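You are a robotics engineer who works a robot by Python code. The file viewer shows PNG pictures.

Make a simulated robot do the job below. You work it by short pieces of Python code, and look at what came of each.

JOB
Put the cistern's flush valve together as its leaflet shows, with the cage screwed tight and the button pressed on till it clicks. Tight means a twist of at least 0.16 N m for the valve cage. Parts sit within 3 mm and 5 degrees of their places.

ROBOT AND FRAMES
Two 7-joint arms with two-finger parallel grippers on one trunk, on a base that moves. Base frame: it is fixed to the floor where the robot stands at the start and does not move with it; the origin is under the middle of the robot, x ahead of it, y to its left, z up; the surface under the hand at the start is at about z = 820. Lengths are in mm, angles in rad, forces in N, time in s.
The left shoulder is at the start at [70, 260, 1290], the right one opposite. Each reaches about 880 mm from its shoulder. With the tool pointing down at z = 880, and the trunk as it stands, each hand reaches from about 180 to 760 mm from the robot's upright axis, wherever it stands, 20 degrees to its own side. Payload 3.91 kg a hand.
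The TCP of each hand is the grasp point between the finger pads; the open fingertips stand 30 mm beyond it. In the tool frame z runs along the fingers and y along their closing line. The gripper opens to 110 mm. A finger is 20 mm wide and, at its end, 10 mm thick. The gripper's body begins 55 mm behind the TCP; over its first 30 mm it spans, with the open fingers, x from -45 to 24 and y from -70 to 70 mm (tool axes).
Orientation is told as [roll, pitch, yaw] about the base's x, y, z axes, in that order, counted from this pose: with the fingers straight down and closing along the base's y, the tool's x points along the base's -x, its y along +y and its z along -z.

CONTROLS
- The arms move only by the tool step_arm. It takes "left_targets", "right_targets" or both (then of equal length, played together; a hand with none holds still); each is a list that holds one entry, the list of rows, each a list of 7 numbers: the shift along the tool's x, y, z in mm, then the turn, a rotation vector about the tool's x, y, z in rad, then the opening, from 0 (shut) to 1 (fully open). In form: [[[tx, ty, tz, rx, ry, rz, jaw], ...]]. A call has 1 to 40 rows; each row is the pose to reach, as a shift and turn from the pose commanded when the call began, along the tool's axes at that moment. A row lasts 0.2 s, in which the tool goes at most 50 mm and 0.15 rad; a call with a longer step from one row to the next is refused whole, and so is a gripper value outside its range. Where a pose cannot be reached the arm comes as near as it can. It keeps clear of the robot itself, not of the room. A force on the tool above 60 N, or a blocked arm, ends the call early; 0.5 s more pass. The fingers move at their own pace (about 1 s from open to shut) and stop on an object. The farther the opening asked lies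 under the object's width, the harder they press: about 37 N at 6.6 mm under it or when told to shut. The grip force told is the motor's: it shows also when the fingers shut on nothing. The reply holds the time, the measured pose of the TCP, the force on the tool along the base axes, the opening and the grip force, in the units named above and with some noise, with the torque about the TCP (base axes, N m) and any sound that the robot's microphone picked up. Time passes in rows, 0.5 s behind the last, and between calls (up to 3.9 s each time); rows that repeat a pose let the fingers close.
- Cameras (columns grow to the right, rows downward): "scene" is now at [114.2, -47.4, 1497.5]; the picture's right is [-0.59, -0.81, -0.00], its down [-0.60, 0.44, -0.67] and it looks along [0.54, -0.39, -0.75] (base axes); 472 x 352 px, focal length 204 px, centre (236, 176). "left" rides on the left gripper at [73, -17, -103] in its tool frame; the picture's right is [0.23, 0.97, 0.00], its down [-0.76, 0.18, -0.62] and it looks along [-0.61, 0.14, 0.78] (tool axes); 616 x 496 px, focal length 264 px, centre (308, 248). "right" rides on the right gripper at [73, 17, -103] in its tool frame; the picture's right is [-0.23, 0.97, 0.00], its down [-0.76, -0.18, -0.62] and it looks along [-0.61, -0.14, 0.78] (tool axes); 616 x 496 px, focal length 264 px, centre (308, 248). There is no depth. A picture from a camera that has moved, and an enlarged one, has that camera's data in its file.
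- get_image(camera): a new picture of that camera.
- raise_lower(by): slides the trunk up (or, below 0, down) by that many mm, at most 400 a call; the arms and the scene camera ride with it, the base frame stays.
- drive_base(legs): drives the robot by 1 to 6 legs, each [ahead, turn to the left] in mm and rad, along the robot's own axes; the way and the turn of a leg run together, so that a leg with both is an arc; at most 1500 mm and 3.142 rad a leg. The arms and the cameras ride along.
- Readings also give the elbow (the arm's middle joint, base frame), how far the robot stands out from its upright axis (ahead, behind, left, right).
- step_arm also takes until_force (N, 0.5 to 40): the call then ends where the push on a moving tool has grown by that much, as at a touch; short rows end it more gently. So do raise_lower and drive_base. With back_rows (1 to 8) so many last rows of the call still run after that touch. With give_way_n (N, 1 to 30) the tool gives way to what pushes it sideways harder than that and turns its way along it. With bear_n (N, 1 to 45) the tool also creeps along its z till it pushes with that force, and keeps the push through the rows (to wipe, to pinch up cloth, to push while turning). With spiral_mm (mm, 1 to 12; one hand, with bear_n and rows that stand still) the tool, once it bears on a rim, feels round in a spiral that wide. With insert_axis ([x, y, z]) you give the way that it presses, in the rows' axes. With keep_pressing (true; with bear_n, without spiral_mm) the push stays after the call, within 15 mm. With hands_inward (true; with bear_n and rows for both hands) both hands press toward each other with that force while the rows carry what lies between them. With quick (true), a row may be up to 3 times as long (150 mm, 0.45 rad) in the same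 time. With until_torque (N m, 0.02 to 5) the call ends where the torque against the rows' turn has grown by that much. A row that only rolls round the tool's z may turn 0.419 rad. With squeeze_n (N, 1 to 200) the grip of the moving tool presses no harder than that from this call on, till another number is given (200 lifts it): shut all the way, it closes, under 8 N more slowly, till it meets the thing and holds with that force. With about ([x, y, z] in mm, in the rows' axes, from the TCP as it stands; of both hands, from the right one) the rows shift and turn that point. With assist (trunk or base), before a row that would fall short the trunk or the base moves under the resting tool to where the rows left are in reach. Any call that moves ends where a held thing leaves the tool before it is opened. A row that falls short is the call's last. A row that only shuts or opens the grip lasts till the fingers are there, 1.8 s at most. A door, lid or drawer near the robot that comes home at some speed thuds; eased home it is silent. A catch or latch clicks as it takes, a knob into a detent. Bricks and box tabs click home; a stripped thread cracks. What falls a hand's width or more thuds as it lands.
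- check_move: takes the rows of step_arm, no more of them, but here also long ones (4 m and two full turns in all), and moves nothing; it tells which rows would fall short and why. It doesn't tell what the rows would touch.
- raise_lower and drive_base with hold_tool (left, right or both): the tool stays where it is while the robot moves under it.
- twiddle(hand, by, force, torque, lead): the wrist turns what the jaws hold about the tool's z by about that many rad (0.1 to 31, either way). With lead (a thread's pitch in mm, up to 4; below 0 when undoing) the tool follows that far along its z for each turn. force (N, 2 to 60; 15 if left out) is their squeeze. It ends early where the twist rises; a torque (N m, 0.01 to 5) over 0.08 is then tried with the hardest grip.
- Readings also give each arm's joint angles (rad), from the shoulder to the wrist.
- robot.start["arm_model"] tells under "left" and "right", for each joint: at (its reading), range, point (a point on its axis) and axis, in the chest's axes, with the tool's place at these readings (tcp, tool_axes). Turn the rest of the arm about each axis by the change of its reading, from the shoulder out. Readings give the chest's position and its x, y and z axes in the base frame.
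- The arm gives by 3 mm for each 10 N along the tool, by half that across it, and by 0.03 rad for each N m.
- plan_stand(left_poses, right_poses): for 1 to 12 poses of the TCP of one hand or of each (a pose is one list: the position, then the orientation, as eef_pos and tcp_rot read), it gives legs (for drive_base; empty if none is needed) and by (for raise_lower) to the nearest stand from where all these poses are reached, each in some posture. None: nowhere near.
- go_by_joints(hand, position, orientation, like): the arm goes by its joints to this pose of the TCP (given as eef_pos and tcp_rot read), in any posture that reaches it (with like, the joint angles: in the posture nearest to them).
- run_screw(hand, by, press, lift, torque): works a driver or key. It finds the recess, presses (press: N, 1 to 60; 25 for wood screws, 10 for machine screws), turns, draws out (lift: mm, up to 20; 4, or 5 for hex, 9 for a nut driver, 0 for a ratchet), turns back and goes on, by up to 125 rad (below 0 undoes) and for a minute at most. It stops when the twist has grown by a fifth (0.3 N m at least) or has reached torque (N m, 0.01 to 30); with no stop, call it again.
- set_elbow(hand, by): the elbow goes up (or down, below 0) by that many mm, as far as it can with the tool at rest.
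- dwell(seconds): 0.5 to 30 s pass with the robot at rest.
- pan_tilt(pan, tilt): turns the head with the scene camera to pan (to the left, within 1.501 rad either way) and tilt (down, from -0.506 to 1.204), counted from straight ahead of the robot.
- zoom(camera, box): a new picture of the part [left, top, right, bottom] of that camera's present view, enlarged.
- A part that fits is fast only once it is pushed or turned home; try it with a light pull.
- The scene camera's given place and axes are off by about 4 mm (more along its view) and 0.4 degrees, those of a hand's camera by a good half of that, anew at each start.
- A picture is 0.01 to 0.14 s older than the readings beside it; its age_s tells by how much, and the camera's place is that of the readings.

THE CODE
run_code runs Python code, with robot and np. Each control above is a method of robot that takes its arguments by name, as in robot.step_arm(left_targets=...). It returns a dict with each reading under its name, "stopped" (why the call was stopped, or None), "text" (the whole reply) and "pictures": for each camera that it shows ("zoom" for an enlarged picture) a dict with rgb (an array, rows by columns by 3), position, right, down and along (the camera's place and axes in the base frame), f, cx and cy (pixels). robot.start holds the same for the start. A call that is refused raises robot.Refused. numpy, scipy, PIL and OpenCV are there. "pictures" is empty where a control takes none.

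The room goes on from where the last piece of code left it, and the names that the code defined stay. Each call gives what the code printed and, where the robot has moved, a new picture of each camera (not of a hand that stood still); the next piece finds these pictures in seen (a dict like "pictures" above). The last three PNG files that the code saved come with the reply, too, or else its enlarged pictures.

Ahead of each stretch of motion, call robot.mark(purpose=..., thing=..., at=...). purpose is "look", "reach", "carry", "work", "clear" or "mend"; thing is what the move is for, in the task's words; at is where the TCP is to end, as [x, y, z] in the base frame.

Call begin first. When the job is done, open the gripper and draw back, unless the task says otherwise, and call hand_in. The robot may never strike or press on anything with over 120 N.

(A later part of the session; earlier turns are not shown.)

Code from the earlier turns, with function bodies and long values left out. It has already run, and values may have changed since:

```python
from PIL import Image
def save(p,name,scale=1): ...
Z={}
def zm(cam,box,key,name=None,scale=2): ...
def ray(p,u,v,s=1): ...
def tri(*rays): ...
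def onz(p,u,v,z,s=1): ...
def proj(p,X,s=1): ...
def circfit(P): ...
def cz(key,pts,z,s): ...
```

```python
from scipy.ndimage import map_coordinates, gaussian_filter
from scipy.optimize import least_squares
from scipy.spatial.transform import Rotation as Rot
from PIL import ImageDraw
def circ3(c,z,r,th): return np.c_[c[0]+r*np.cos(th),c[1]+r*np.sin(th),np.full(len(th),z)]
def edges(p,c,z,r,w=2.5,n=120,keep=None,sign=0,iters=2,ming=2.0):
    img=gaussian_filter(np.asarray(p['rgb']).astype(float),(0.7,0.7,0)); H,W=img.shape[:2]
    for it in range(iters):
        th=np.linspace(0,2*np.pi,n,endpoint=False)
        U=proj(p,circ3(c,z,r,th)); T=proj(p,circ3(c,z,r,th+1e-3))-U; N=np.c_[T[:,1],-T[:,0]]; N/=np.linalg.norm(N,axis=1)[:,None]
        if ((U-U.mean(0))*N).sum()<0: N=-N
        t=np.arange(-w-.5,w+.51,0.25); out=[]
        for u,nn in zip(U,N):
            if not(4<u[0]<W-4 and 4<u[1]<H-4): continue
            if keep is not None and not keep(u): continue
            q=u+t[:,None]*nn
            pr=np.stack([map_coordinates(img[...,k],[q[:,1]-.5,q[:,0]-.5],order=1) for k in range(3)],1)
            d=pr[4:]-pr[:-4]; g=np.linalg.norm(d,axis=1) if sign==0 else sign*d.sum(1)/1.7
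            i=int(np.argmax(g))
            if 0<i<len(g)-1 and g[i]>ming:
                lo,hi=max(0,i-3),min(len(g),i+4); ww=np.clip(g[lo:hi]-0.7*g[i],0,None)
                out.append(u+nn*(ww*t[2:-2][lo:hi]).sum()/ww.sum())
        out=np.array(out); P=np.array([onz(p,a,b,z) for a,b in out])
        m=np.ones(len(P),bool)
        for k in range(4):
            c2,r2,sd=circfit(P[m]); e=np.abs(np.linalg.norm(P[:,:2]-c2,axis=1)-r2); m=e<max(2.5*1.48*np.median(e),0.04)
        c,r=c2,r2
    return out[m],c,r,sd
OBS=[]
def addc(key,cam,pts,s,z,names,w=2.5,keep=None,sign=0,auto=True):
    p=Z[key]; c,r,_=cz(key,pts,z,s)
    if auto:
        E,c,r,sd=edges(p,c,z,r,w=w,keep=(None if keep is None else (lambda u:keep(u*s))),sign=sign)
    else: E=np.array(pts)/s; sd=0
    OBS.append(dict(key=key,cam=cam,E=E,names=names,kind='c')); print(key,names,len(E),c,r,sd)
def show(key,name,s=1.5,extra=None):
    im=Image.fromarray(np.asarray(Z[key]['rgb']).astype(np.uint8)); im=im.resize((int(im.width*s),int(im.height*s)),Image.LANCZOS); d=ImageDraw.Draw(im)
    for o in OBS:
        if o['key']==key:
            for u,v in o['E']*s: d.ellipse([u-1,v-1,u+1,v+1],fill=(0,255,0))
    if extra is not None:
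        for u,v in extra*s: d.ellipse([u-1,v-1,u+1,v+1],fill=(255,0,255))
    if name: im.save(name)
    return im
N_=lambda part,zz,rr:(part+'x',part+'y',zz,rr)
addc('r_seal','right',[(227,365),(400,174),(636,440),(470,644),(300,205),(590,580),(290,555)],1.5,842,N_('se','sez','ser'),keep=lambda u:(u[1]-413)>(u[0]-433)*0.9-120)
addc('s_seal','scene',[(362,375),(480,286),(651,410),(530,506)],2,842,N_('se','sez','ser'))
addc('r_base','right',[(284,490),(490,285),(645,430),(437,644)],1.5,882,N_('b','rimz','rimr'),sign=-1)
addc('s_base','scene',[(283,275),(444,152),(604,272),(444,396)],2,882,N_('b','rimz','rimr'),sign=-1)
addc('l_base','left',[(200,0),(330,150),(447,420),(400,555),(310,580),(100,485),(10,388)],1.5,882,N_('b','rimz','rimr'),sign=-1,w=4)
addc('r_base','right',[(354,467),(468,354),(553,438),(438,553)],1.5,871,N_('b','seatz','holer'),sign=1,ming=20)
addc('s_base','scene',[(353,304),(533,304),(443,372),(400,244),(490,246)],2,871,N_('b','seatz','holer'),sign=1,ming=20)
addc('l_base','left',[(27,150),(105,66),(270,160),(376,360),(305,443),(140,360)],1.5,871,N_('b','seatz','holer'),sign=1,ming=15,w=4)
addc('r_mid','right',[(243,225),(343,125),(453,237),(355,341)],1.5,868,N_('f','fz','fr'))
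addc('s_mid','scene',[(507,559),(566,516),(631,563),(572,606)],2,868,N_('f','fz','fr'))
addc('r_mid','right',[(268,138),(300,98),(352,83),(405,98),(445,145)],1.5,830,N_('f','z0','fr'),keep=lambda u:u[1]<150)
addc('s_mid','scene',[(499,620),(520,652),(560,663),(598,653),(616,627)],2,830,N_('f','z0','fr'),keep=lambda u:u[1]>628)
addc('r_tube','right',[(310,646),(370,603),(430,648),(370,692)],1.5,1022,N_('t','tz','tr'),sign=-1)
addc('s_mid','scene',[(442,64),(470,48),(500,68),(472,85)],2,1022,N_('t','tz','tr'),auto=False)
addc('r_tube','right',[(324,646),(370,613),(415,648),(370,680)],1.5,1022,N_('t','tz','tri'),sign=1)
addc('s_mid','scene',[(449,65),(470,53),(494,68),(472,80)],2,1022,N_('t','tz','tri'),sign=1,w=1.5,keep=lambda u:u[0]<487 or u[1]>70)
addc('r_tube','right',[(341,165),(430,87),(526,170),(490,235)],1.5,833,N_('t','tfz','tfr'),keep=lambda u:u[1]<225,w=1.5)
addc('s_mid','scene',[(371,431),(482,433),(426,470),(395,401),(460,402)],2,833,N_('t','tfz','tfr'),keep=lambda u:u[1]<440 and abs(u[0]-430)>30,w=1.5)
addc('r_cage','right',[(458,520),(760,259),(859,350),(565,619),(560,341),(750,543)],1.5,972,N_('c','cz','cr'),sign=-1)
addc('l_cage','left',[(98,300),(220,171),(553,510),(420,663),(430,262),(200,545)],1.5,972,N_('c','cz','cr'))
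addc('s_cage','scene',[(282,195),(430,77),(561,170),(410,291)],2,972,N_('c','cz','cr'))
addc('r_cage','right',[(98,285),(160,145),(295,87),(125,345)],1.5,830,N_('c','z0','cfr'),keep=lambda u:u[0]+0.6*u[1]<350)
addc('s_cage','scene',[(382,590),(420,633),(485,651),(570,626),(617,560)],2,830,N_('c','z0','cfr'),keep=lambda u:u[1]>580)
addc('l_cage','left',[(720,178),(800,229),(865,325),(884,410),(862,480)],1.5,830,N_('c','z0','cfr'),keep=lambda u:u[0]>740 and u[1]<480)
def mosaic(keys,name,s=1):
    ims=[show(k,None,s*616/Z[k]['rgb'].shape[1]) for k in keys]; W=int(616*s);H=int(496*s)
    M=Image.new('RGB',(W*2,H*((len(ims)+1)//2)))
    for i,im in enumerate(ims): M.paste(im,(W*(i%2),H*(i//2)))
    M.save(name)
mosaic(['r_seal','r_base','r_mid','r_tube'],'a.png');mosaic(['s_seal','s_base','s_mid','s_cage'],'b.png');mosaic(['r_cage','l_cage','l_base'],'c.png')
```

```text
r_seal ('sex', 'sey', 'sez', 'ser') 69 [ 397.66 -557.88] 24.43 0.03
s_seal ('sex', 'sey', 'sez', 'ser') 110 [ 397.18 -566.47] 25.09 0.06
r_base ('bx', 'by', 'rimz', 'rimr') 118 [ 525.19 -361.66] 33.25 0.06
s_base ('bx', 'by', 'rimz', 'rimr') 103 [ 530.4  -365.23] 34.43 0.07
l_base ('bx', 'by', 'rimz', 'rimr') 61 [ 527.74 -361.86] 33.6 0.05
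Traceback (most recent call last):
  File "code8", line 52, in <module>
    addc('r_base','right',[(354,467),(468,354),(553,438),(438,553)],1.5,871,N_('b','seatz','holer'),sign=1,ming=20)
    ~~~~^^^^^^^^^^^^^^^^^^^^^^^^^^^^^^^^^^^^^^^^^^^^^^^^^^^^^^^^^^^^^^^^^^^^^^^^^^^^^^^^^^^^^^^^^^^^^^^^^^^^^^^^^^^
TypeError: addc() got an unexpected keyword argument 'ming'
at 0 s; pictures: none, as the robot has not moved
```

```python
def addc(key,cam,pts,s,z,names,w=2.5,keep=None,sign=0,auto=True,ming=2.0,c=None,r=None):
    p=Z[key]
    if pts is not None: c,r,_=cz(key,pts,z,s)
    if auto:
        E,c,r,sd=edges(p,c,z,r,w=w,keep=(None if keep is None else (lambda u:keep(u*s))),sign=sign,ming=ming)
    else: E=np.array(pts)/s; sd=0
    OBS.append(dict(key=key,cam=cam,E=E,names=names,kind='c')); print(key,names,len(E),c,r,sd)
addc('r_base','right',[(354,467),(468,354),(553,438),(438,553)],1.5,871,N_('b','seatz','holer'),sign=1,ming=20)
addc('s_base','scene',[(353,304),(533,304),(443,372),(400,244),(490,246)],2,871,N_('b','seatz','holer'),sign=1,ming=20)
addc('l_base','left',[(27,150),(105,66),(270,160),(376,360),(305,443),(140,360)],1.5,871,N_('b','seatz','holer'),sign=1,ming=15,w=4)
addc('r_mid','right',[(243,225),(343,125),(453,237),(355,341)],1.5,868,N_('f','fz','fr'))
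addc('s_mid','scene',[(507,559),(566,516),(631,563),(572,606)],2,868,N_('f','fz','fr'))
addc('r_mid','right',[(268,138),(300,98),(352,83),(405,98),(445,145)],1.5,830,N_('f','z0','fr'),keep=lambda u:u[1]<150)
addc('s_mid','scene',[(499,620),(520,652),(560,663),(598,653),(616,627)],2,830,N_('f','z0','fr'),keep=lambda u:u[1]>628)
addc('r_tube','right',[(310,646),(370,603),(430,648),(370,692)],1.5,1022,N_('t','tz','tr'),sign=-1)
addc('s_mid','scene',[(442,64),(470,48),(500,68),(472,85)],2,1022,N_('t','tz','tr'),auto=False)
addc('r_tube','right',[(324,646),(370,613),(415,648),(370,680)],1.5,1022,N_('t','tz','tri'),sign=1)
addc('s_mid','scene',[(449,65),(470,53),(494,68),(472,80)],2,1022,N_('t','tz','tri'),sign=1,w=1.5,keep=lambda u:u[0]<487 or u[1]>70)
addc('r_tube','right',[(341,165),(430,87),(526,170),(490,235)],1.5,833,N_('t','tfz','tfr'),keep=lambda u:u[1]<225,w=1.5)
addc('s_mid','scene',[(371,431),(482,433),(426,470),(395,401),(460,402)],2,833,N_('t','tfz','tfr'),keep=lambda u:u[1]<440 and abs(u[0]-430)>30,w=1.5)
addc('r_cage','right',[(458,520),(760,259),(859,350),(565,619),(560,341),(750,543)],1.5,972,N_('c','cz','cr'),sign=-1)
addc('l_cage','left',[(98,300),(220,171),(553,510),(420,663),(430,262),(200,545)],1.5,972,N_('c','cz','cr'))
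addc('s_cage','scene',[(282,195),(430,77),(561,170),(410,291)],2,972,N_('c','cz','cr'))
addc('r_cage','right',[(98,285),(160,145),(295,87),(125,345)],1.5,830,N_('c','z0','cfr'),keep=lambda u:u[0]+0.6*u[1]<350)
addc('s_cage','scene',[(382,590),(420,633),(485,651),(570,626),(617,560)],2,830,N_('c','z0','cfr'),keep=lambda u:u[1]>580)
addc('l_cage','left',[(720,178),(800,229),(865,325),(884,410),(862,480)],1.5,830,N_('c','z0','cfr'),keep=lambda u:u[0]>740 and u[1]<480)
def mosaic(keys,name,s=1):
    ims=[show(k,None,s*616/Z[k]['rgb'].shape[1]) for k in keys]; W=int(616*s);H=int(496*s)
    M=Image.new('RGB',(W*2,H*((len(ims)+1)//2)))
    for i,im in enumerate(ims): M.paste(im,(W*(i%2),H*(i//2)))
    M.save(name)
mosaic(['r_seal','r_base','r_mid','r_tube'],'a.png');mosaic(['s_seal','s_base','s_mid','s_cage'],'b.png');mosaic(['r_cage','l_cage','l_base'],'c.png')
```

```text
r_base ('bx', 'by', 'seatz', 'holer') 97 [ 525.63 -361.44] 18.8 0.04
s_base ('bx', 'by', 'seatz', 'holer') 99 [ 531.04 -365.66] 19.38 0.06
l_base ('bx', 'by', 'seatz', 'holer') 94 [ 527.92 -362.73] 18.99 0.03
r_mid ('fx', 'fy', 'fz', 'fr') 117 [ 481.39 -509.59] 23.29 0.04
s_mid ('fx', 'fy', 'fz', 'fr') 112 [ 483.78 -517.28] 24.03 0.14
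r_mid ('fx', 'fy', 'z0', 'fr') 40 [ 481.99 -510.01] 23.5 0.03
s_mid ('fx', 'fy', 'z0', 'fr') 48 [ 484.41 -518.04] 23.87 0.12
r_tube ('tx', 'ty', 'tz', 'tr') 117 [ 591.22 -535.06] 10.88 0.05
s_mid ('tx', 'ty', 'tz', 'tr') 4 [ 601.43 -548.46] 11.52 0
r_tube ('tx', 'ty', 'tz', 'tri') 119 [ 590.82 -534.9 ] 8.27 0.05
s_mid ('tx', 'ty', 'tz', 'tri') 100 [ 601.1 -549. ] 8.59 0.2
r_tube ('tx', 'ty', 'tfz', 'tfr') 85 [ 592.76 -536.24] 24.4 0.08
s_mid ('tx', 'ty', 'tfz', 'tfr') 47 [ 599.06 -546.34] 24.66 0.36
r_cage ('cx', 'cy', 'cz', 'cr') 115 [ 528.39 -203.9 ] 28.94 0.05
l_cage ('cx', 'cy', 'cz', 'cr') 113 [ 531.27 -203.76] 29.44 0.04
s_cage ('cx', 'cy', 'cz', 'cr') 110 [ 536.97 -203.54] 30.2 0.07
r_cage ('cx', 'cy', 'z0', 'cfr') 52 [ 528.8  -203.03] 29.08 0.05
s_cage ('cx', 'cy', 'z0', 'cfr') 43 [ 535.   -202.56] 30.06 0.13
l_cage ('cx', 'cy', 'z0', 'cfr') 31 [ 531.13 -203.17] 29.28 0.05
at 0 s; pictures: a.png, b.png, c.png
```

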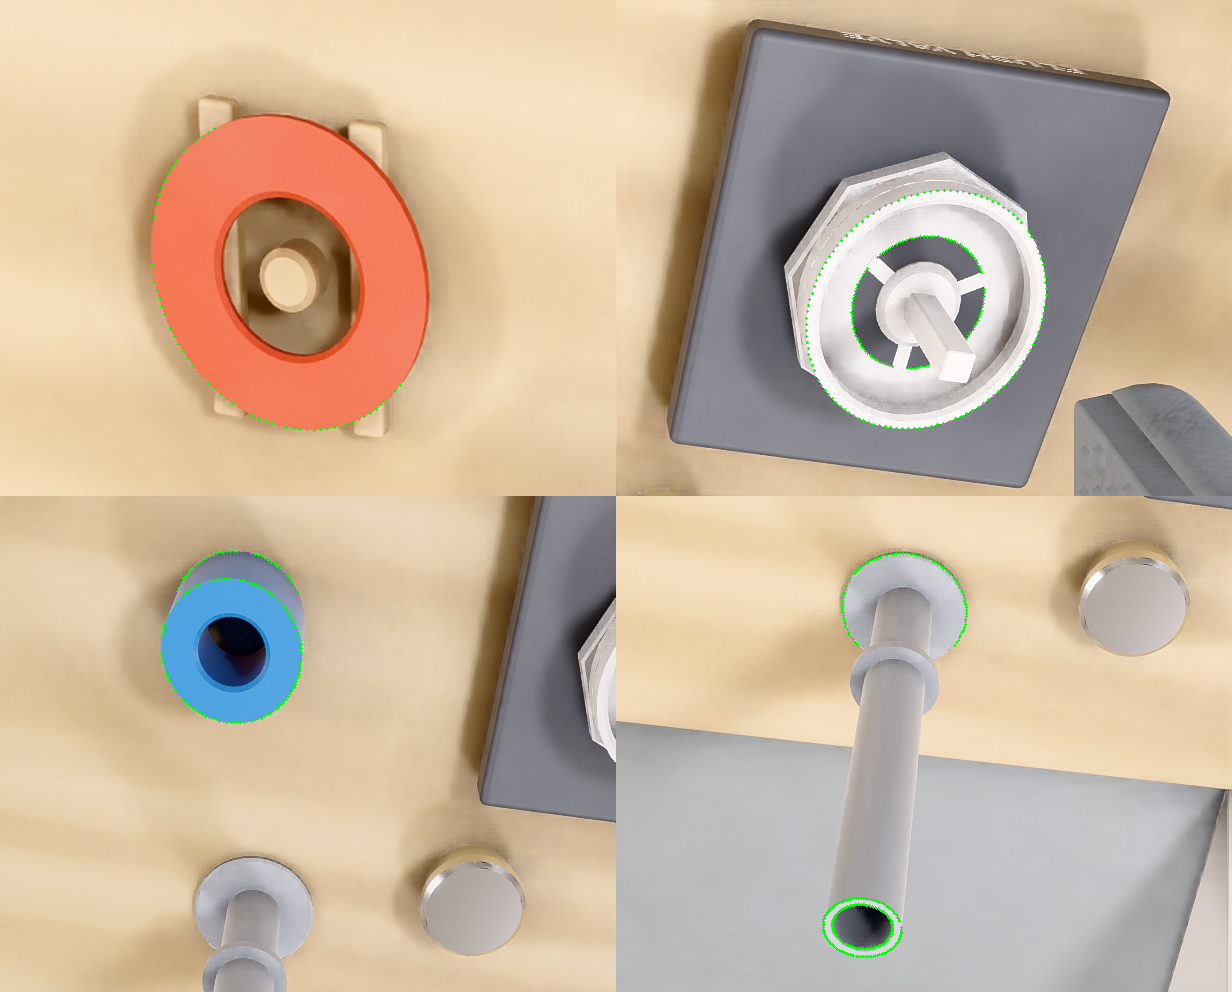

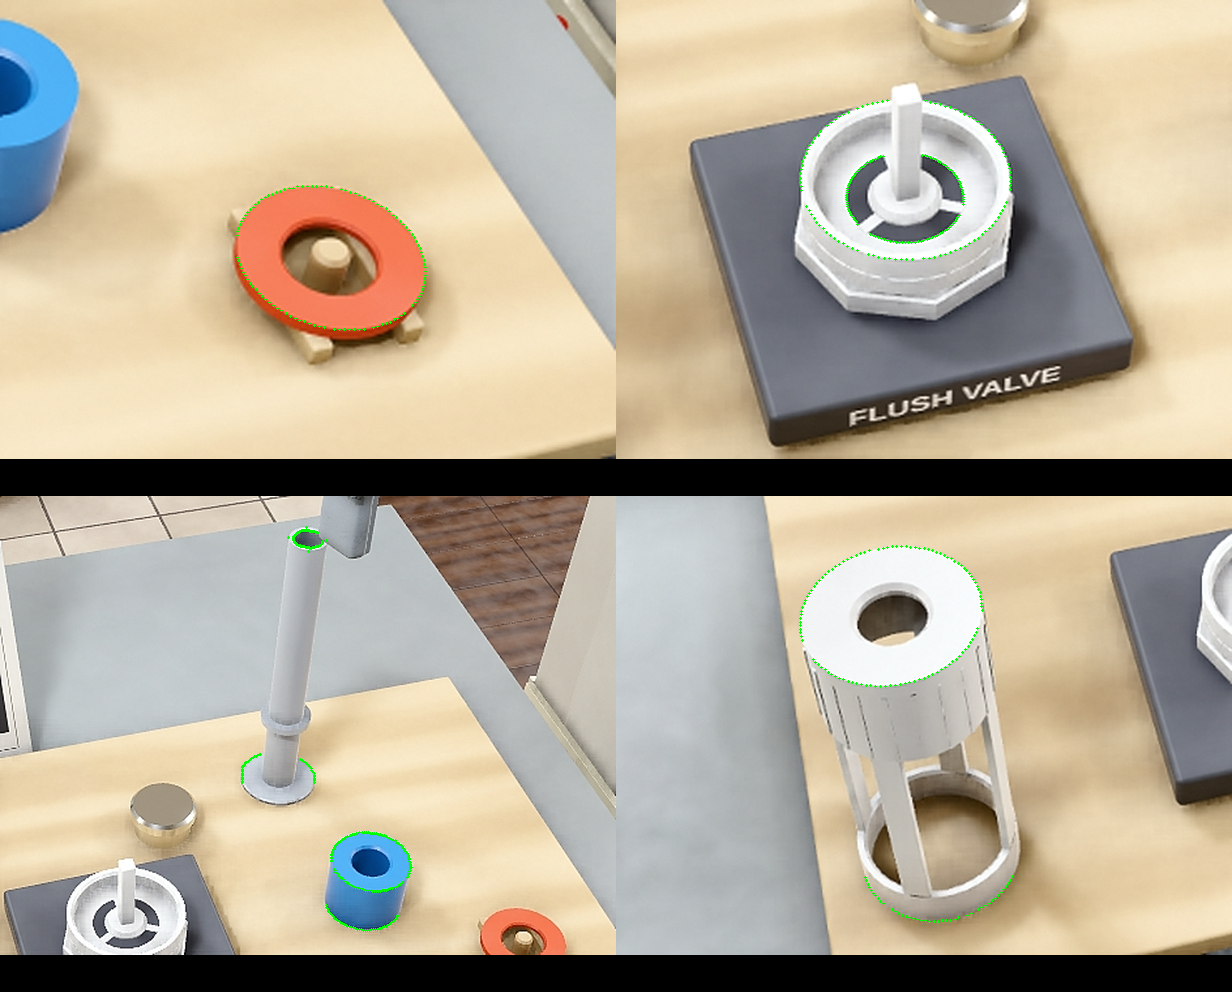

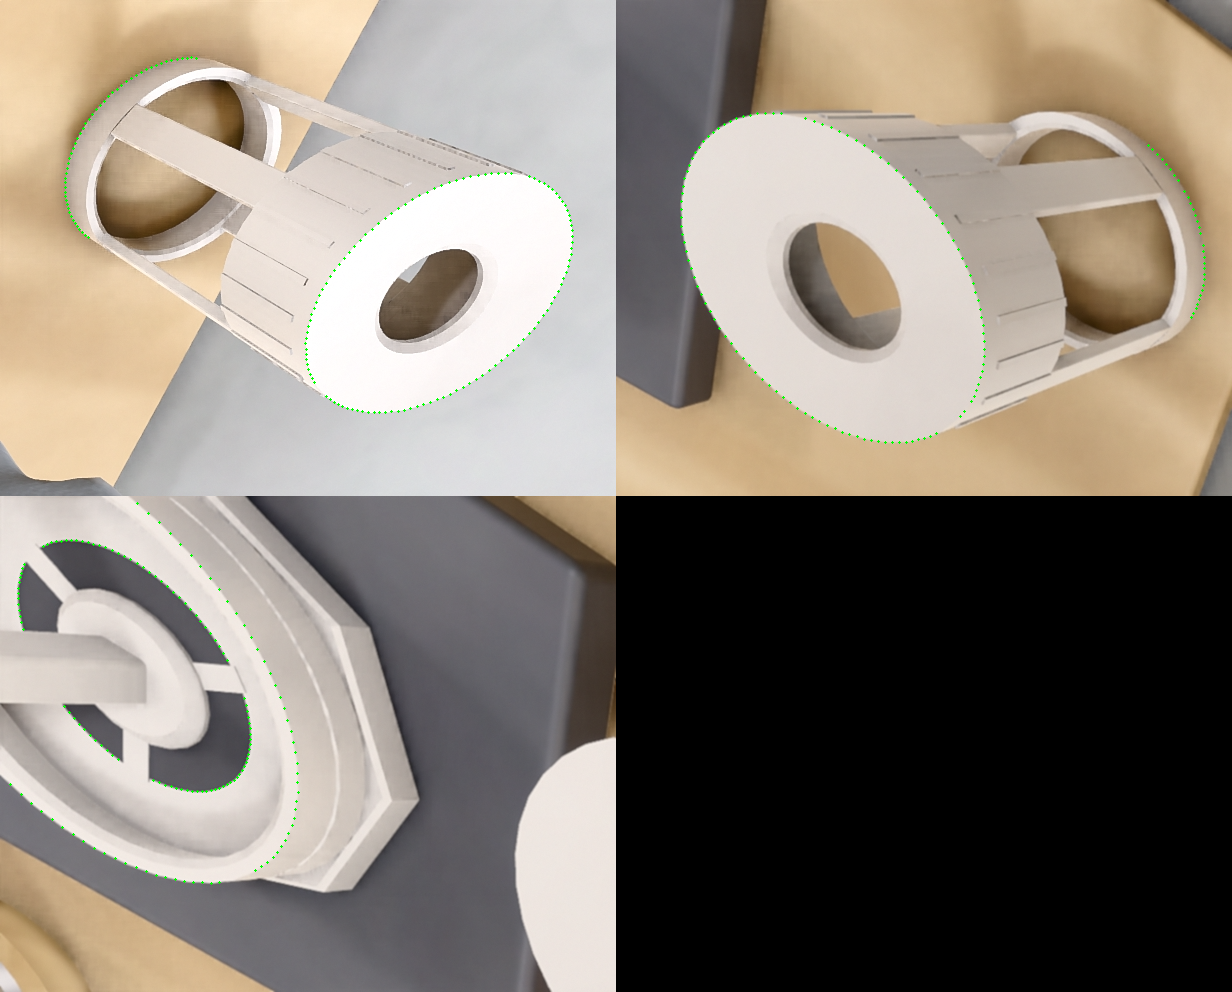

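```python
V=dict(sex=397.6,sey=-558,sez=842,ser=24.4,bx=525,by=-362,rimz=882,rimr=33.2,seatz=871,holer=18.8,fx=481.5,fy=-509.6,fz=868,fr=23.3,z0=830,tx=592,ty=-535,tz=1021,tr=10.9,tri=8.3,tfz=833,tfr=24.4,cx=529,cy=-204,cz=972,cr=29,cfr=29)
CAL={c:np.zeros(7) for c in ['scene','left','right']}
PRI={'scene':np.array([4,4,9,.007,.007,.007,.01]),'left':np.array([2,2,3,.004,.004,.004,.005]),'right':np.array([2,2,3,.004,.004,.004,.005])}
def corr(p,cam,e=None,j=None):
    e=CAL[cam] if e is None else e
    R=np.c_[p['right'],p['down'],p['along']]; u,_,vt=np.linalg.svd(R); R=u@vt
    q=dict(p); q['position']=np.array(p['position'])+R@e[:3]; rv=e[3:6]
    if j is not None: q['position']=q['position']+j[:3]; rv=rv+j[3:]
    R=R@Rot.from_rotvec(rv).as_matrix()
    q['right'],q['down'],q['along']=R.T; q['f']=p['f']*(1+e[6]); return q
def backz(q,E,z):
    D=np.outer((E[:,0]-q['cx'])/q['f'],q['right'])+np.outer((E[:,1]-q['cy'])/q['f'],q['down'])+q['along']
    return q['position']+D*((z-q['position'][2])/D[:,2])[:,None]
def vid(o): return (o['cam'],)+tuple(np.round(np.array(Z[o['key']]['position'])/3).astype(int))+tuple(np.round(np.array(Z[o['key']]['along'])*30).astype(int))
EXTRA=[]
def solve(verbose=True,jit=(0.15,0.0004)):
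    global JIT
    names=[k for k in V if any(k in o['names'] for o in OBS)]; cams=list(CAL); views=sorted(set(vid(o) for o in OBS))
    js=np.array([jit[0]]*3+[jit[1]]*3); n=len(names); vi=[views.index(vid(o)) for o in OBS]
    x0=np.r_[[V[k] for k in names],np.concatenate([CAL[c]/PRI[c] for c in cams]),np.zeros(6*len(views))]
    def res(x,parts=False):
        v=dict(V); v.update(zip(names,x)); out=[]; cache={}
        for o,k in zip(OBS,vi):
            if o['key'] not in cache:
                i=cams.index(o['cam']); cache[o['key']]=corr(Z[o['key']],o['cam'],x[n+7*i:n+7*i+7]*PRI[o['cam']],x[n+21+6*k:n+27+6*k]*js)
            q=cache[o['key']]; g=[v[a] for a in o['names']]
            if o['kind']=='c':
                P=backz(q,o['E'],g[2]); e=np.hypot(P[:,0]-g[0],P[:,1]-g[1])-g[3]
                dist=np.linalg.norm(P[0]-q['position']); sig=max(0.04,0.3*dist/min(q['f'],1500))*np.sqrt(max(len(e),12)/12)*o.get('w',1)
                out.append(e if parts else e/sig)
            else:
                e=(proj(q,np.array(g[:3]))-o['E']).ravel(); out.append(e if parts else e/o.get('w',1))
        if parts: return out
        return np.concatenate(out+[x[n:],[f(v) for f in EXTRA]])
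    s=least_squares(res,x0,loss='soft_l1',f_scale=2.0)
    cov=np.linalg.pinv(s.jac.T@s.jac); sd=np.sqrt(np.diag(cov))
    V.update(zip(names,s.x))
    for i,c in enumerate(cams): CAL[c]=s.x[n+7*i:n+7*i+7]*PRI[c]
    if verbose:
        print(' '.join(f'{k}={V[k]:.2f}({sd[i]:.1f})' for i,k in enumerate(names)))
        for i,c in enumerate(cams): print(c,CAL[c][:3],CAL[c][3:]*1000,'sd',(sd[n+7*i:n+7*i+7]*PRI[c])*[1,1,1,1e3,1e3,1e3,1e3])
        print('cost',s.cost,[(o['key'],o['names'][2],round(float(np.sqrt((e**2).mean())),2)) for o,e in zip(OBS,res(s.x,True)) if np.sqrt((e**2).mean())>0.15])
OBS=[o for o in OBS if not(o['key']=='s_mid' and o['names'][2]=='tfz')]
solve()
print(robot.start['arm_model']['right'])
```

```text
sex=398.49(2.0) sey=-557.77(2.6) sez=843.87(3.8) ser=24.46(0.2) bx=527.23(2.1) by=-361.00(1.7) rimz=882.81(3.6) rimr=33.49(0.2) seatz=872.98(3.6) holer=18.87(0.1) fx=482.84(2.1) fy=-509.75(2.3) fz=868.69(3.6) fr=23.43(0.2) z0=832.94(3.8) tx=594.26(2.5) ty=-536.40(2.5) tz=1021.95(2.9) tr=11.04(0.1) tri=8.37(0.1) tfz=834.98(3.9) tfr=24.47(0.2) cx=530.42(2.1) cy=-202.37(1.4) cz=973.81(3.1) cr=29.18(0.2) cfr=29.17(0.2)
scene [-0.67  2.62 14.7 ] [-1.46 -0.91 -4.34  3.53] sd [1.73 1.73 3.93 1.03 1.86 1.98 3.54]
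left [ 0.43 -1.12  1.37] [ 0.23 -2.32 -0.99  0.07] sd [1.86 1.61 2.33 1.18 1.75 2.06 2.09]
right [-0.36  1.9  -2.85] [-1.78  0.81  2.57  1.11] sd [1.94 1.57 2.31 1.16 1.65 2.02 2.06]
cost 85.75940441392105 [('r_tube', 'tz', 0.17), ('s_mid', 'tz', 0.62), ('r_tube', 'tz', 0.16), ('s_mid', 'tz', 0.23)]
{'at': [-0.44628, 2.30959, 0.40335, 1.95285, -1.14773, 0.53896, 2.38848], 'range': [[-1.15192, 2.96706], [-0.40143, 2.56563], [-2.56563, 2.56563], [0.03491, 2.51327], [-1.46608, 1.46608], [-2.00713, 2.00713], [-3.00197, 3.00197]], 'point': [[69.8, -187.5, 0.1], [69.8, -259.9, 0.1], [102.8, -343.8, 69.1], [209.4, -531.3, 225.9], [409.3, -428.7, 160.1], [438.3, -455.9, 93.6], [438.3, -455.9, 38.6]], 'axis': [[0.0, -1.0, 0.0002], [-0.9021, 0.0001, 0.4315], [0.2906, -0.7391, 0.6077], [-0.0607, 0.6196, 0.7826], [0.6257, -0.5872, 0.5135], [0.6842, 0.7293, 0.0003], [0.0005, 0.0, -1.0]], 'slides': [False, False, False, False, False, False, False], 'tcp': [438.4, -455.9, -96.4], 'tool_axes': [[-1.0, 0.0003, -0.0005], [0.0003, 1.0, 0.0], [0.0005, 0.0, -1.0]]}
at 0 s; pictures: none, as the robot has not moved
```

```python
R0=np.diag([-1.,1,-1])
def Rof(rpy): return Rot.from_euler('xyz',rpy).as_matrix()@R0
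def rpyof(R): return Rot.from_matrix(R@R0).as_euler('xyz')
S=robot.start
def pose(h='right',s=None):
    s=S if s is None else s
    return np.array(s[h+'_eef_pos'],float),Rof(s[h+'_tcp_rot'])
P,R=pose()
zm('right',[170,200,245,260],'r_f1'); zm('right',[395,155,470,215],'r_f2')
for k,sg,nm in (('r_f1',-1,'a.png'),('r_f2',1,'b.png')):
    pts=[(x,sg*55,30) for x in np.linspace(-10,10,21)]+[(10,sg*55,z) for z in np.linspace(0,30,31)]+[(-10,sg*55,z) for z in np.linspace(0,30,31)]+[(10,sg*y,30) for y in np.linspace(55,65,11)]
    X=P+np.array(pts)@R.T
    im=show(k,None,1.5,proj(Z[k],X)); d=ImageDraw.Draw(im)
    for u,v in proj(corr(Z[k],'right'),X)*1.5: d.ellipse([u-1,v-1,u+1,v+1],fill=(0,255,0))
    im.save(nm)
zm('scene',[255,60,345,135],'s_hand','c.png',2)
```

```text
at 0 s; pictures: a.png, b.png, c.png
```

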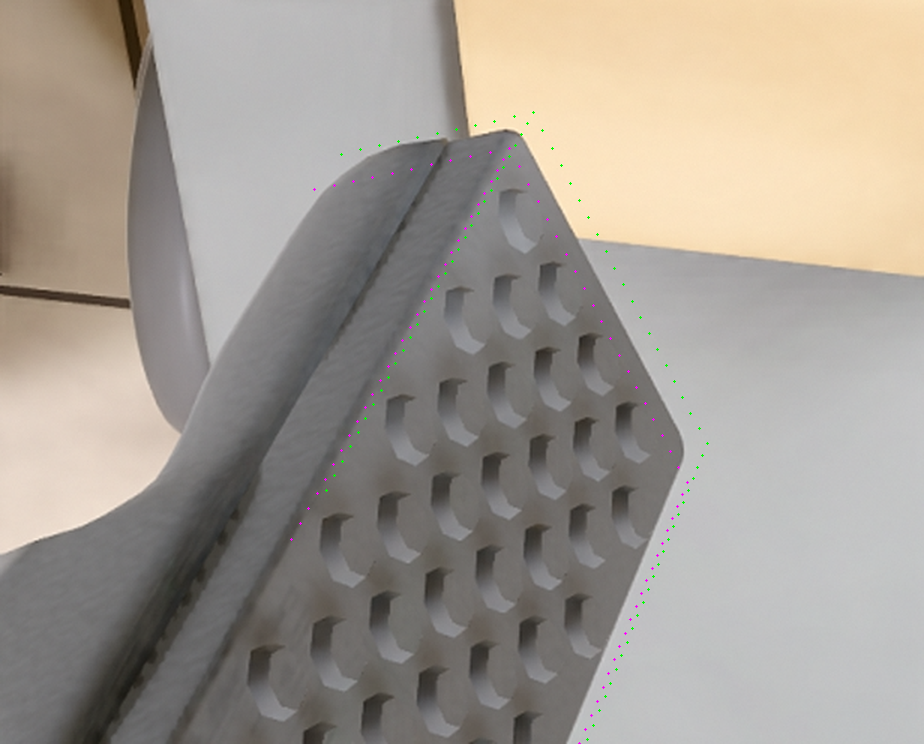

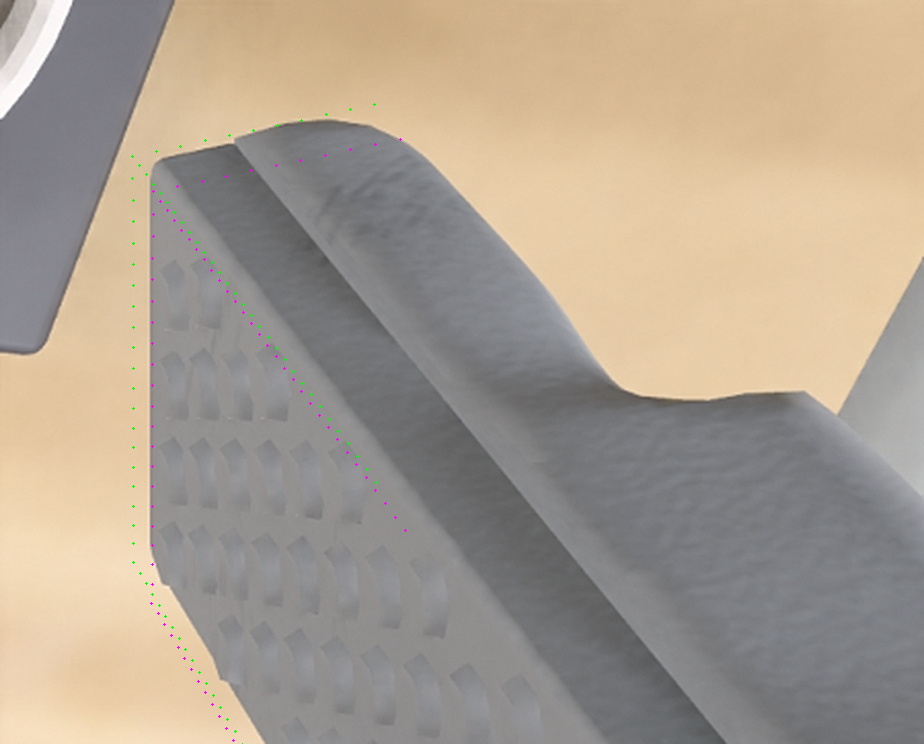

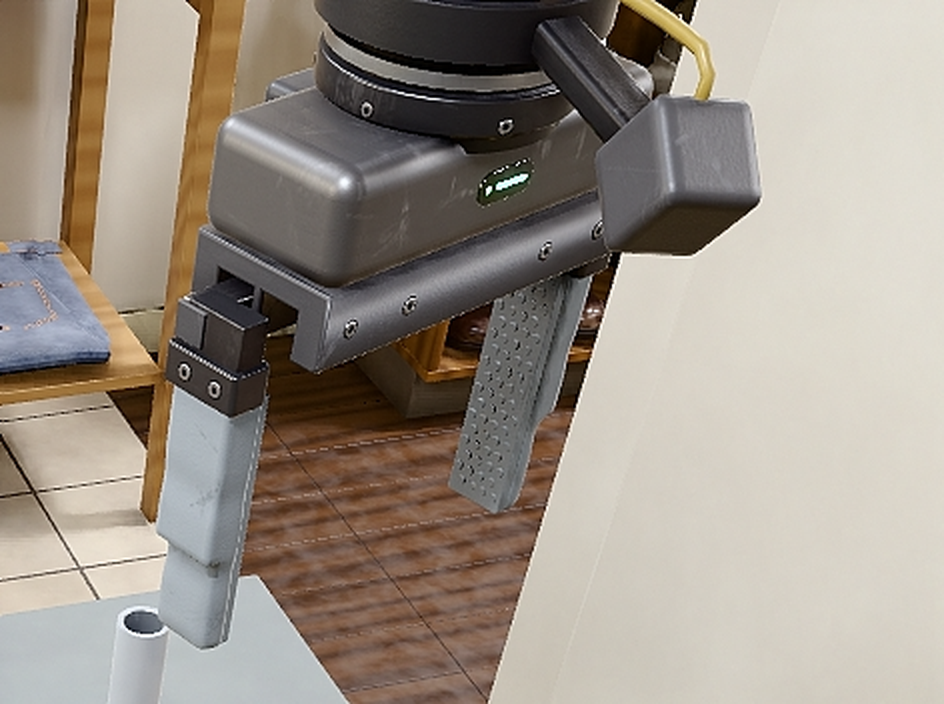

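```python
import inspect
FIXED=set()
def addp(key,cam,uv,s,name,X=None,w=1,fixed=False):
    nm=(name+'X',name+'Y',name+'Z') if isinstance(name,str) else name
    if X is not None:
        for a,b in zip(nm,X): V[a]=float(b)
    if fixed: FIXED.update(nm)
    OBS.append(dict(key=key,cam=cam,E=np.array([uv],float)/s,names=nm,kind='p',w=w))
def solve(verbose=True,jit=(0.15,0.0004)):
    names=[k for k in V if k not in FIXED and any(k in o['names'] for o in OBS)]; cams=list(CAL); views=sorted(set(vid(o) for o in OBS))
    js=np.array([jit[0]]*3+[jit[1]]*3); n=len(names); vi=[views.index(vid(o)) for o in OBS]
    x0=np.r_[[V[k] for k in names],np.concatenate([CAL[c]/PRI[c] for c in cams]),np.zeros(6*len(views))]
    def res(x,parts=False):
        v=dict(V); v.update(zip(names,x)); out=[]; cache={}
        for o,k in zip(OBS,vi):
            if o['key'] not in cache:
                i=cams.index(o['cam']); cache[o['key']]=corr(Z[o['key']],o['cam'],x[n+7*i:n+7*i+7]*PRI[o['cam']],x[n+21+6*k:n+27+6*k]*js)
            q=cache[o['key']]; g=[v[a] for a in o['names']]
            if o['kind']=='c':
                P=backz(q,o['E'],g[2]); e=np.hypot(P[:,0]-g[0],P[:,1]-g[1])-g[3]
                dist=np.linalg.norm(P[0]-q['position']); sig=max(0.04,0.3*dist/min(q['f'],1500))*np.sqrt(max(len(e),12)/12)*o.get('w',1)
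                out.append(e if parts else e/sig)
            else:
                e=(proj(q,np.array(g[:3]))-o['E']).ravel(); out.append(e if parts else e/o.get('w',1))
        if parts: return out
        return np.concatenate(out+[x[n:],[f(v) for f in EXTRA]])
    s=least_squares(res,x0,loss='soft_l1',f_scale=2.0,max_nfev=30)
    cov=np.linalg.pinv(s.jac.T@s.jac); sd=np.sqrt(np.diag(cov))
    V.update(zip(names,s.x))
    for i,c in enumerate(cams): CAL[c]=s.x[n+7*i:n+7*i+7]*PRI[c]
    if verbose:
        print(' '.join(f'{k}={V[k]:.2f}({sd[i]:.1f})' for i,k in enumerate(names)))
        for i,c in enumerate(cams): print(c,CAL[c][:3],CAL[c][3:]*1000,'sd',(sd[n+7*i:n+7*i+7]*PRI[c])*[1,1,1,1e3,1e3,1e3,1e3])
        print('cost',round(s.cost,1),[(o['key'],o['names'][2],round(float(np.sqrt((e**2).mean())),2)) for o,e in zip(OBS,res(s.x,True)) if np.sqrt((e**2).mean())>0.15])
OBS=[o for o in OBS if not(o['key']=='s_mid' and o['names'][3]=='tr')]
for i,(k,uv,t) in enumerate([('r_f1',(517,123),(10,-55,30)),('r_f1',(687,450),(-10,-55,30)),('r_f2',(151,163),(10,55,30)),('r_f2',(150,560),(-10,55,30))]):
    addp(k,'right',uv,1.5,f'fin{i}',P+R@np.array(t),w=7,fixed=True)
V['pinz']=922; addp('r_base','right',(513,551),1.5,('bx','by','pinz'),w=2); addp('s_base','scene',(445,143),2,('bx','by','pinz'),w=2)
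V.update(ux=599,uy=-448,uz=855,ur=19)
addc('r_mid','right',[(636,622),(712,557),(783,620),(707,686)],1.5,855,N_('u','uz','ur'),w=1.5)
addc('s_mid','scene',[(204,472),(249,441),(296,472),(251,504)],2,855,N_('u','uz','ur'),w=1.5); OBS[-1]['w']=2
solve()
q=corr(Z['r_seal'],'right'); zr=V['sez']-4
a,b,c,d=[onz(q,u,v,zr,1.5) for u,v in [(327,146),(345,624),(551,182),(557,654)]]
print(a,b,c,d,np.arctan2((b-a)[1],(b-a)[0]),np.arctan2((d-c)[1],(d-c)[0]))
q=corr(Z['s_seal'],'scene')
print('seal bottom',[ (z,circfit([onz(q,u,v,z,2) for u,v in [(363,420),(400,471),(460,508),(530,521),(600,505),(640,468)]])) for z in (V['sez']-3,V['sez']-4,V['sez']-5)])
print('wall',[onz(robot.start['pictures']['right'],u,v,0) for u,v in [(122,122),(155,238)]])
print(robot.plan_stand(right_poses=[[398,-558,870,0,0,-.38],[594,-536,1020,0,0,-.38],[594,-536,1130,0,0,-.38],[527,-361,915,0,0,-.38],[527,-361,1235,0,0,-.38],[530,-202,980,0,0,-.38],[530,-202,1235,0,0,-.38],[599,-448,870,0,0,-.38]]))
```

```text
r_mid ('ux', 'uy', 'uz', 'ur') 84 [ 601.09 -447.55] 18.73 0.09
s_mid ('ux', 'uy', 'uz', 'ur') 110 [ 607.72 -453.43] 19.41 0.2
sex=399.32(0.5) sey=-557.88(0.7) sez=841.92(2.3) ser=24.47(0.1) bx=528.06(0.9) by=-361.05(0.5) rimz=880.81(2.2) rimr=33.50(0.2) seatz=870.97(2.2) holer=18.88(0.1) fx=483.68(0.7) fy=-509.84(0.5) fz=866.72(2.2) fr=23.44(0.1) z0=830.95(2.4) tx=595.01(1.2) ty=-536.44(0.6) tz=1020.12(1.6) tr=11.03(0.1) tri=8.37(0.0) tfz=833.23(2.5) tfr=24.47(0.1) cx=531.21(1.0) cy=-202.37(1.1) cz=971.82(1.7) cr=29.19(0.1) cfr=29.19(0.2) pinz=920.63(2.1) ux=604.88(1.3) uy=-447.62(0.4) uz=852.82(2.3) ur=18.90(0.1)
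scene [-0.99  3.5  17.03] [-1.36 -1.09 -4.57  2.71] sd [1.43 1.11 3.36 1.02 1.61 1.7  3.54]
left [ 0.31 -1.73  3.26] [ 0.28 -2.21 -1.22  0.24] sd [1.83 1.   1.11 1.18 1.55 1.77 2.09]
right [-0.29  1.31 -0.85] [-1.89  0.95  2.41  1.02] sd [0.34 0.35 0.71 1.15 1.41 1.72 2.04]
cost 80.4 [('r_tube', 'tz', 0.17), ('r_tube', 'tz', 0.16), ('s_mid', 'tz', 0.21), ('r_f1', 'fin0Z', 2.13), ('r_f1', 'fin1Z', 3.36), ('r_f2', 'fin2Z', 3.53), ('r_f2', 'fin3Z', 3.73), ('r_base', 'pinz', 0.34), ('s_base', 'pinz', 0.38), ('s_mid', 'uz', 0.2)]
[ 371.12 -560.26  837.92] [ 417.95 -578.68  837.92] [ 380.32 -536.17  837.92] [ 427.21 -553.94  837.92] -0.3748503834898617 -0.3624164621448978
seal bottom [(np.float64(838.9211757490215), (array([ 398.88, -557.43]), np.float64(24.73), 0.07)), (np.float64(837.9211757490215), (array([ 399.31, -558.21]), np.float64(24.77), 0.07)), (np.float64(836.9211757490215), (array([ 399.74, -559.  ]), np.float64(24.81), 0.07))]
wall [array([  465.15, -1331.41,     0.  ]), array([ 1083.31, -1563.25,     0.  ])]
{'stopped': None, 'text': 'legs: [[75.0, 0.0]]\nby: -100.0', 'legs': [[75.0, 0.0]], 'by': -100.0, 'pictures': {}}
at 0 s; pictures: scene
```

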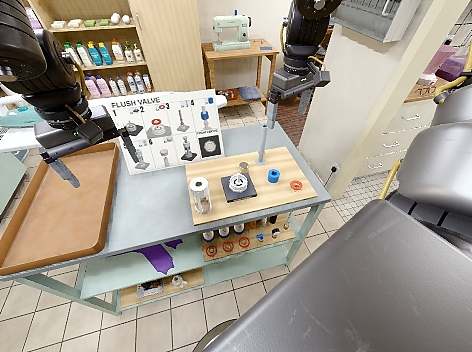

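```python
def rows_for(poses,h='right',base=None):
    P,R=pose(h) if base is None else base
    return [[*map(float,R.T@(np.array(p)-P)),*map(float,Rot.from_matrix(R.T@Rm).as_rotvec()),float(j)] for p,Rm,j in poses]
YAW=-0.37
RD=Rof([0,0,YAW])
for ps in [[399,-558,868],[595,-536,1020],[595,-536,1130],[528,-361,912],[528,-361,1235],[531,-202,980],[531,-202,1235],[605,-448,868],[484,-510,885]]:
    print(ps,robot.plan_stand(right_poses=[ps+[0,0,YAW]])['text'].replace('\n',' '),'|',robot.check_move(right_targets=[rows_for([(ps,RD,1)])])['text'])
```

```text
[399, -558, 868] legs: [] by: 0.0 | right hand would fall short: row 1 (row 1: joint 1 at its end (1 is at the shoulder); short by 8.0 mm and 0.0 rad; another posture of the arm reaches the last pose; with assist the robot looks for a place from which the rows are in reach)
[595, -536, 1020] legs: [[75.0, 0.0]] by: 0.0 | every row is in reach
[595, -536, 1130] legs: [[75.0, 0.0]] by: 0.0 | every row is in reach
[528, -361, 912] legs: [] by: 0.0 | right hand would fall short: row 1 (row 1: joint 1, 2 at its end (1 is at the shoulder); short by 43.0 mm and 0.052 rad; another posture of the arm reaches the last pose; with assist the robot looks for a place from which the rows are in reach)
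[528, -361, 1235] legs: [] by: 0.0 | every row is in reach
[531, -202, 980] legs: [] by: 100.0 | right hand would fall short: row 1 (row 1: joint 1, 7 at its end (1 is at the shoulder); short by 124.0 mm and 0.14 rad; another posture of the arm reaches the last pose; with assist the robot looks for a place from which the rows are in reach)
[531, -202, 1235] legs: [] by: 0.0 | right hand would fall short: row 1 (row 1: joint 2, 5, 7 at its end (1 is at the shoulder); short by 70.0 mm and 0.105 rad; another posture of the arm reaches the last pose; with assist the robot looks for a place from which the rows are in reach)
[605, -448, 868] legs: [[75.0, 0.0]] by: 0.0 | right hand would fall short: row 1 (row 1: joint 1, 2 at its end (1 is at the shoulder); short by 104.0 mm and 0.105 rad; another posture of the arm reaches the last pose; with assist the robot looks for a place from which the rows are in reach)
[484, -510, 885] legs: [] by: 0.0 | right hand would fall short: row 1 (row 1: joint 1, 2 at its end (1 is at the shoulder); short by 25.0 mm and 0.035 rad; another posture of the arm reaches the last pose; with assist the robot looks for a place from which the rows are in reach)
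at 0 s; pictures: scene
```

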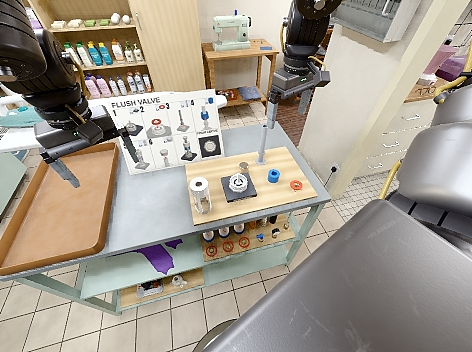

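```python
AM=robot.start['arm_model']; print(AM['left'])
def rotm(a,t):
    K=np.array([[0,-a[2],a[1]],[a[2],0,-a[0]],[-a[1],a[0],0]]); return np.eye(3)+np.sin(t)*K+(1-np.cos(t))*K@K
def fk(q,h='right',chest=(0,0,1289.6),head=0.0,full=False):
    m=AM[h]; Rr=rotm([0,0,1],head); t=np.array(chest,float); ax=[];pt=[]
    for i in range(7):
        a=np.array(m['axis'][i]);a=a/np.linalg.norm(a);p=np.array(m['point'][i])
        ax.append(Rr@a);pt.append(Rr@p+t)
        Ri=rotm(a,q[i]-m['at'][i]); t=t+Rr@(p-Ri@p); Rr=Rr@Ri
    P=Rr@np.array(m['tcp'])+t; Rt=Rr@np.array(m['tool_axes']).T
    return (P,Rt,np.array(ax),np.array(pt)) if full else (P,Rt)
def ik(P,Rt,q0,h='right',chest=(0,0,1289.6),head=0.0,it=150):
    rg=np.array(AM[h]['range']); q=np.array(q0,float)
    for k in range(it):
        p,Rr,ax,pt=fk(q,h,chest,head,True)
        e=np.r_[(np.array(P)-p)/300,Rot.from_matrix(Rt@Rr.T).as_rotvec()]
        J=np.r_[np.cross(ax,p-pt).T/300,ax.T]; Ji=J.T@np.linalg.inv(J@J.T+1e-4*np.eye(6))
        g=np.exp(-np.clip(q-rg[:,0],-1,9)*6)-np.exp(-np.clip(rg[:,1]-q,-1,9)*6); g=g/ (np.abs(g).sum()+1e-9)
        dq=Ji@e+(0.15 if k<it-8 else 0)*(np.eye(7)-np.linalg.pinv(J)@J)@g; q=q+dq*min(1,0.2/np.abs(dq).max())
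    return q,float(np.minimum(q-rg[:,0],rg[:,1]-q).min()),float(np.linalg.norm(e)*300),pt[3]
q0=robot.start['right_joint angles']
PS=dict(seal=[399,-558,868],tube=[595,-536,1020],tubeup=[595,-536,1130],base=[528,-361,912],basemid=[528,-361,1030],baseup=[528,-361,1235],cage=[531,-202,980],cageup=[531,-202,1200],button=[605,-448,868],flo=[484,-510,885])
for dz in (0,-100,-200):
    print('dz',dz)
    for k,ps in PS.items():
        for qq in (q0,[1.5,0.8,-1.6,1.5,-1,0.8,2]):
            q,m,e,el=ik(ps,RD,qq,chest=(0,0,1289.6+dz)); print(f'{k:8s}',q,round(m,2),round(e,1),el.round(),end=' | ')
        print()
```

```text
{'at': [2.35777, -0.18221, -2.37958, 1.50779, -0.61872, 0.82275, -2.93721], 'range': [[-1.15192, 2.96706], [-0.40143, 2.56563], [-2.56563, 2.56563], [0.03491, 2.51327], [-1.46608, 1.46608], [-2.00713, 2.00713], [-3.00197, 3.00197]], 'point': [[69.8, 188.1, 0.0], [69.8, 260.4, 0.0], [148.6, 239.9, 79.1], [345.6, 170.9, 245.1], [474.7, 6.7, 139.2], [530.3, -4.8, 86.5], [530.3, -4.8, 31.5]], 'axis': [[0.0, -1.0, 0.0002], [-0.7084, 0.0002, 0.7059], [-0.6942, 0.181, -0.6967], [0.5815, 0.7114, -0.3946], [-0.6661, 0.1378, -0.7331], [0.2028, 0.9792, -0.0002], [0.0, 0.0001, 1.0]], 'slides': [False, False, False, False, False, False, False], 'tcp': [530.3, -4.9, -103.5], 'tool_axes': [[-1.0, -0.0002, 0.0], [-0.0002, 1.0, -0.0001], [0.0, -0.0001, -1.0]]}
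dz 0
seal     [-1.19  2.21  0.08  1.7  -0.38  0.11  2.6 ] -0.04 0.0 [ 293. -562. 1346.] | seal     [ 1.4   1.27 -1.94  1.63 -1.04 -0.08  2.29] 0.43 0.0 [ 206. -613. 1255.] | 
tube     [-1.16  2.51  0.33  1.15 -0.72  0.67  2.55] -0.0 0.0 [ 366. -475. 1388.] | tube     [ 1.81  0.75 -2.25  0.98 -1.22  0.43  2.19] 0.24 0.0 [ 361. -499. 1340.] | 
tubeup   [-0.99  2.52  0.4   1.09 -1.03  0.77  2.35] 0.04 0.0 [ 349. -469. 1439.] | tubeup   [ 2.04  0.68 -2.41  0.95 -1.35  0.6   2.12] 0.11 0.0 [ 355. -481. 1408.] | 
base     [-1.3   2.57  0.54  1.66 -0.68  0.16  2.98] -0.15 0.0 [ 392. -450. 1352.] | base     [ 1.56  0.76 -1.98  1.59 -1.15 -0.02  2.77] 0.23 0.0 [ 364. -499. 1274.] | 
basemid  [-1.1   2.46  0.74  1.76 -1.    0.26  2.95] 0.05 0.0 [ 354. -482. 1408.] | basemid  [ 1.9   0.76 -2.12  1.73 -1.22  0.18  2.88] 0.12 0.0 [ 351. -502. 1369.] | 
baseup   [-0.71  2.54  0.77  1.65 -1.29  0.65  2.8 ] 0.03 0.0 [ 299. -457. 1520.] | baseup   [ 2.42  0.61 -2.35  1.65 -1.31  0.64  2.79] 0.15 0.0 [ 300. -459. 1516.] | 
cage     [-1.36  2.73  1.03  1.72 -1.09  0.12  3.23] -0.23 0.0 [ 423. -386. 1349.] | cage     [ 1.59  0.47 -1.76  1.68 -1.39 -0.01  3.15] -0.14 0.0 [ 421. -404. 1289.] | 
cageup   [-1.    2.72  1.23  1.69 -1.42  0.5   3.16] -0.16 0.0 [ 376. -389. 1474.] | cageup   [ 2.15  0.42 -1.93  1.7  -1.4   0.51  3.16] -0.16 0.0 [ 374. -388. 1477.] | 
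button   [-1.46  2.68  0.29  1.12 -0.39  0.52  2.88] -0.31 0.0 [ 414. -419. 1297.] | button   [ 1.45  0.62 -2.05  0.93 -1.06  0.23  2.34] 0.4 0.0 [ 389. -458. 1236.] | 
flo      [-1.25  2.4   0.2   1.57 -0.42  0.23  2.74] -0.1 0.0 [ 348. -511. 1349.] | flo      [ 1.51  1.03 -2.02  1.48 -1.07  0.01  2.4 ] 0.4 0.0 [ 287. -570. 1264.] | 
dz -100
seal     [-0.82  2.06  0.15  1.83 -0.79  0.15  2.51] 0.33 0.0 [ 225. -591. 1292.] | seal     [ 1.87  1.33 -2.16  1.78 -1.26  0.01  2.37] 0.21 0.0 [ 185. -621. 1207.] | 
tube     [-1.    2.52  0.4   1.1  -1.01  0.75  2.36] 0.05 0.0 [ 350. -471. 1335.] | tube     [ 2.02  0.69 -2.39  0.96 -1.34  0.58  2.14] 0.13 0.0 [ 355. -484. 1303.] | 
tubeup   [-0.87  2.66  0.21  0.96 -1.1   1.04  2.23] -0.09 0.0 [ 347. -430. 1386.] | tubeup   [ 2.15  0.49 -2.7   0.69 -1.49  0.94  1.88] -0.13 0.0 [ 370. -427. 1351.] | 
base     [-1.13  2.47  0.71  1.75 -0.95  0.24  2.95] 0.02 0.0 [ 360. -479. 1301.] | base     [ 1.85  0.77 -2.1   1.72 -1.21  0.15  2.87] 0.13 0.0 [ 354. -503. 1254.] | 
basemid  [-0.93  2.45  0.83  1.76 -1.19  0.42  2.9 ] 0.1 0.0 [ 327. -483. 1357.] | basemid  [ 2.17  0.72 -2.23  1.75 -1.26  0.39  2.88] 0.12 0.0 [ 329. -490. 1345.] | 
baseup   [-0.56  2.7   0.63  1.43 -1.39  0.91  2.57] -0.14 0.0 [ 277. -404. 1473.] | baseup   [ 2.58  0.44 -2.51  1.43 -1.4   0.91  2.57] 0.06 0.0 [ 278. -405. 1472.] | 
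cage     [-1.23  2.69  1.2   1.76 -1.3   0.26  3.23] -0.23 0.0 [ 406. -399. 1297.] | cage     [ 1.83  0.47 -1.81  1.75 -1.42  0.21  3.21] -0.2 0.0 [ 411. -404. 1274.] | 
cageup   [-0.77  2.81  1.1   1.52 -1.47  0.75  2.99] -0.25 0.0 [ 336. -356. 1443.] | cageup   [ 2.42  0.31 -2.14  1.55 -1.36  0.8   3.03] -0.02 0.0 [ 325. -350. 1456.] | 
button   [-1.26  2.59  0.45  1.26 -0.7   0.51  2.73] -0.11 0.0 [ 392. -447. 1265.] | button   [ 1.7   0.68 -2.16  1.14 -1.15  0.3   2.43] 0.32 0.0 [ 380. -477. 1214.] | 
flo      [-1.    2.28  0.34  1.69 -0.76  0.28  2.65] 0.15 0.0 [ 299. -541. 1302.] | flo      [ 1.86  1.06 -2.19  1.62 -1.2   0.12  2.48] 0.26 0.0 [ 273. -578. 1231.] | 
dz -200
seal     [-0.49  2.11  0.06  1.89 -0.97  0.3   2.51] 0.46 0.0 [ 188. -584. 1248.] | seal     [ 2.34  1.3  -2.39  1.84 -1.45  0.16  2.41] 0.01 0.0 [ 172. -619. 1157.] | 
tube     [-0.88  2.64  0.24  0.97 -1.11  1.    2.24] -0.07 0.0 [ 347. -435. 1281.] | tube     [ 2.14  0.52 -2.64  0.73 -1.49  0.87  1.91] -0.07 0.0 [ 367. -435. 1248.] | 
tubeup   [-0.76  2.82 -0.2   0.89 -0.65  1.42  2.49] -0.25 0.0 [ 336. -386. 1329.] | tubeup   [ 2.33  0.32 -3.31  0.78 -0.9   1.46  2.27] -0.75 0.0 [ 351. -382. 1313.] | 
base     [-0.96  2.44  0.82  1.76 -1.16  0.39  2.91] 0.09 0.0 [ 332. -485. 1247.] | base     [ 2.12  0.73 -2.21  1.75 -1.26  0.35  2.89] 0.11 0.0 [ 334. -493. 1231.] | 
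basemid  [-0.72  2.53  0.77  1.66 -1.28  0.64  2.81] 0.04 0.0 [ 300. -459. 1317.] | basemid  [ 2.41  0.62 -2.34  1.66 -1.31  0.63  2.8 ] 0.16 0.0 [ 301. -461. 1313.] | 
baseup   [-0.42  3.04  0.04  1.23 -0.96  1.44  2.55] -0.48 0.0 [ 250. -296. 1422.] | baseup   [ 2.36  0.22 -2.06  0.33 -2.26  0.43  1.7 ] -0.79 11.5 [ 333. -339. 1351.] | 
cage     [-1.05  2.71  1.24  1.72 -1.41  0.45  3.18] -0.18 0.0 [ 382. -393. 1260.] | cage     [ 2.1   0.44 -1.9   1.72 -1.41  0.46  3.18] -0.18 0.0 [ 382. -393. 1260.] | 
cageup   [-0.56  3.05  0.73  1.2  -1.53  1.15  2.61] -0.49 0.0 [ 291. -272. 1398.] | cageup   [ 2.63  0.07 -2.5   1.27 -1.34  1.21  2.73] 0.06 0.0 [ 278. -270. 1407.] | 
button   [-1.1   2.54  0.59  1.28 -0.99  0.56  2.59] 0.02 0.0 [ 368. -459. 1214.] | button   [ 1.94  0.66 -2.27  1.2  -1.23  0.44  2.45] 0.23 0.0 [ 368. -474. 1185.] | 
flo      [-0.77  2.25  0.4   1.72 -1.01  0.4   2.59] 0.31 0.0 [ 263. -546. 1248.] | flo      [ 2.18  1.03 -2.33  1.67 -1.32  0.28  2.5 ] 0.14 0.0 [ 258. -572. 1196.] |
at 0 s; pictures: none, as the robot has not moved
```

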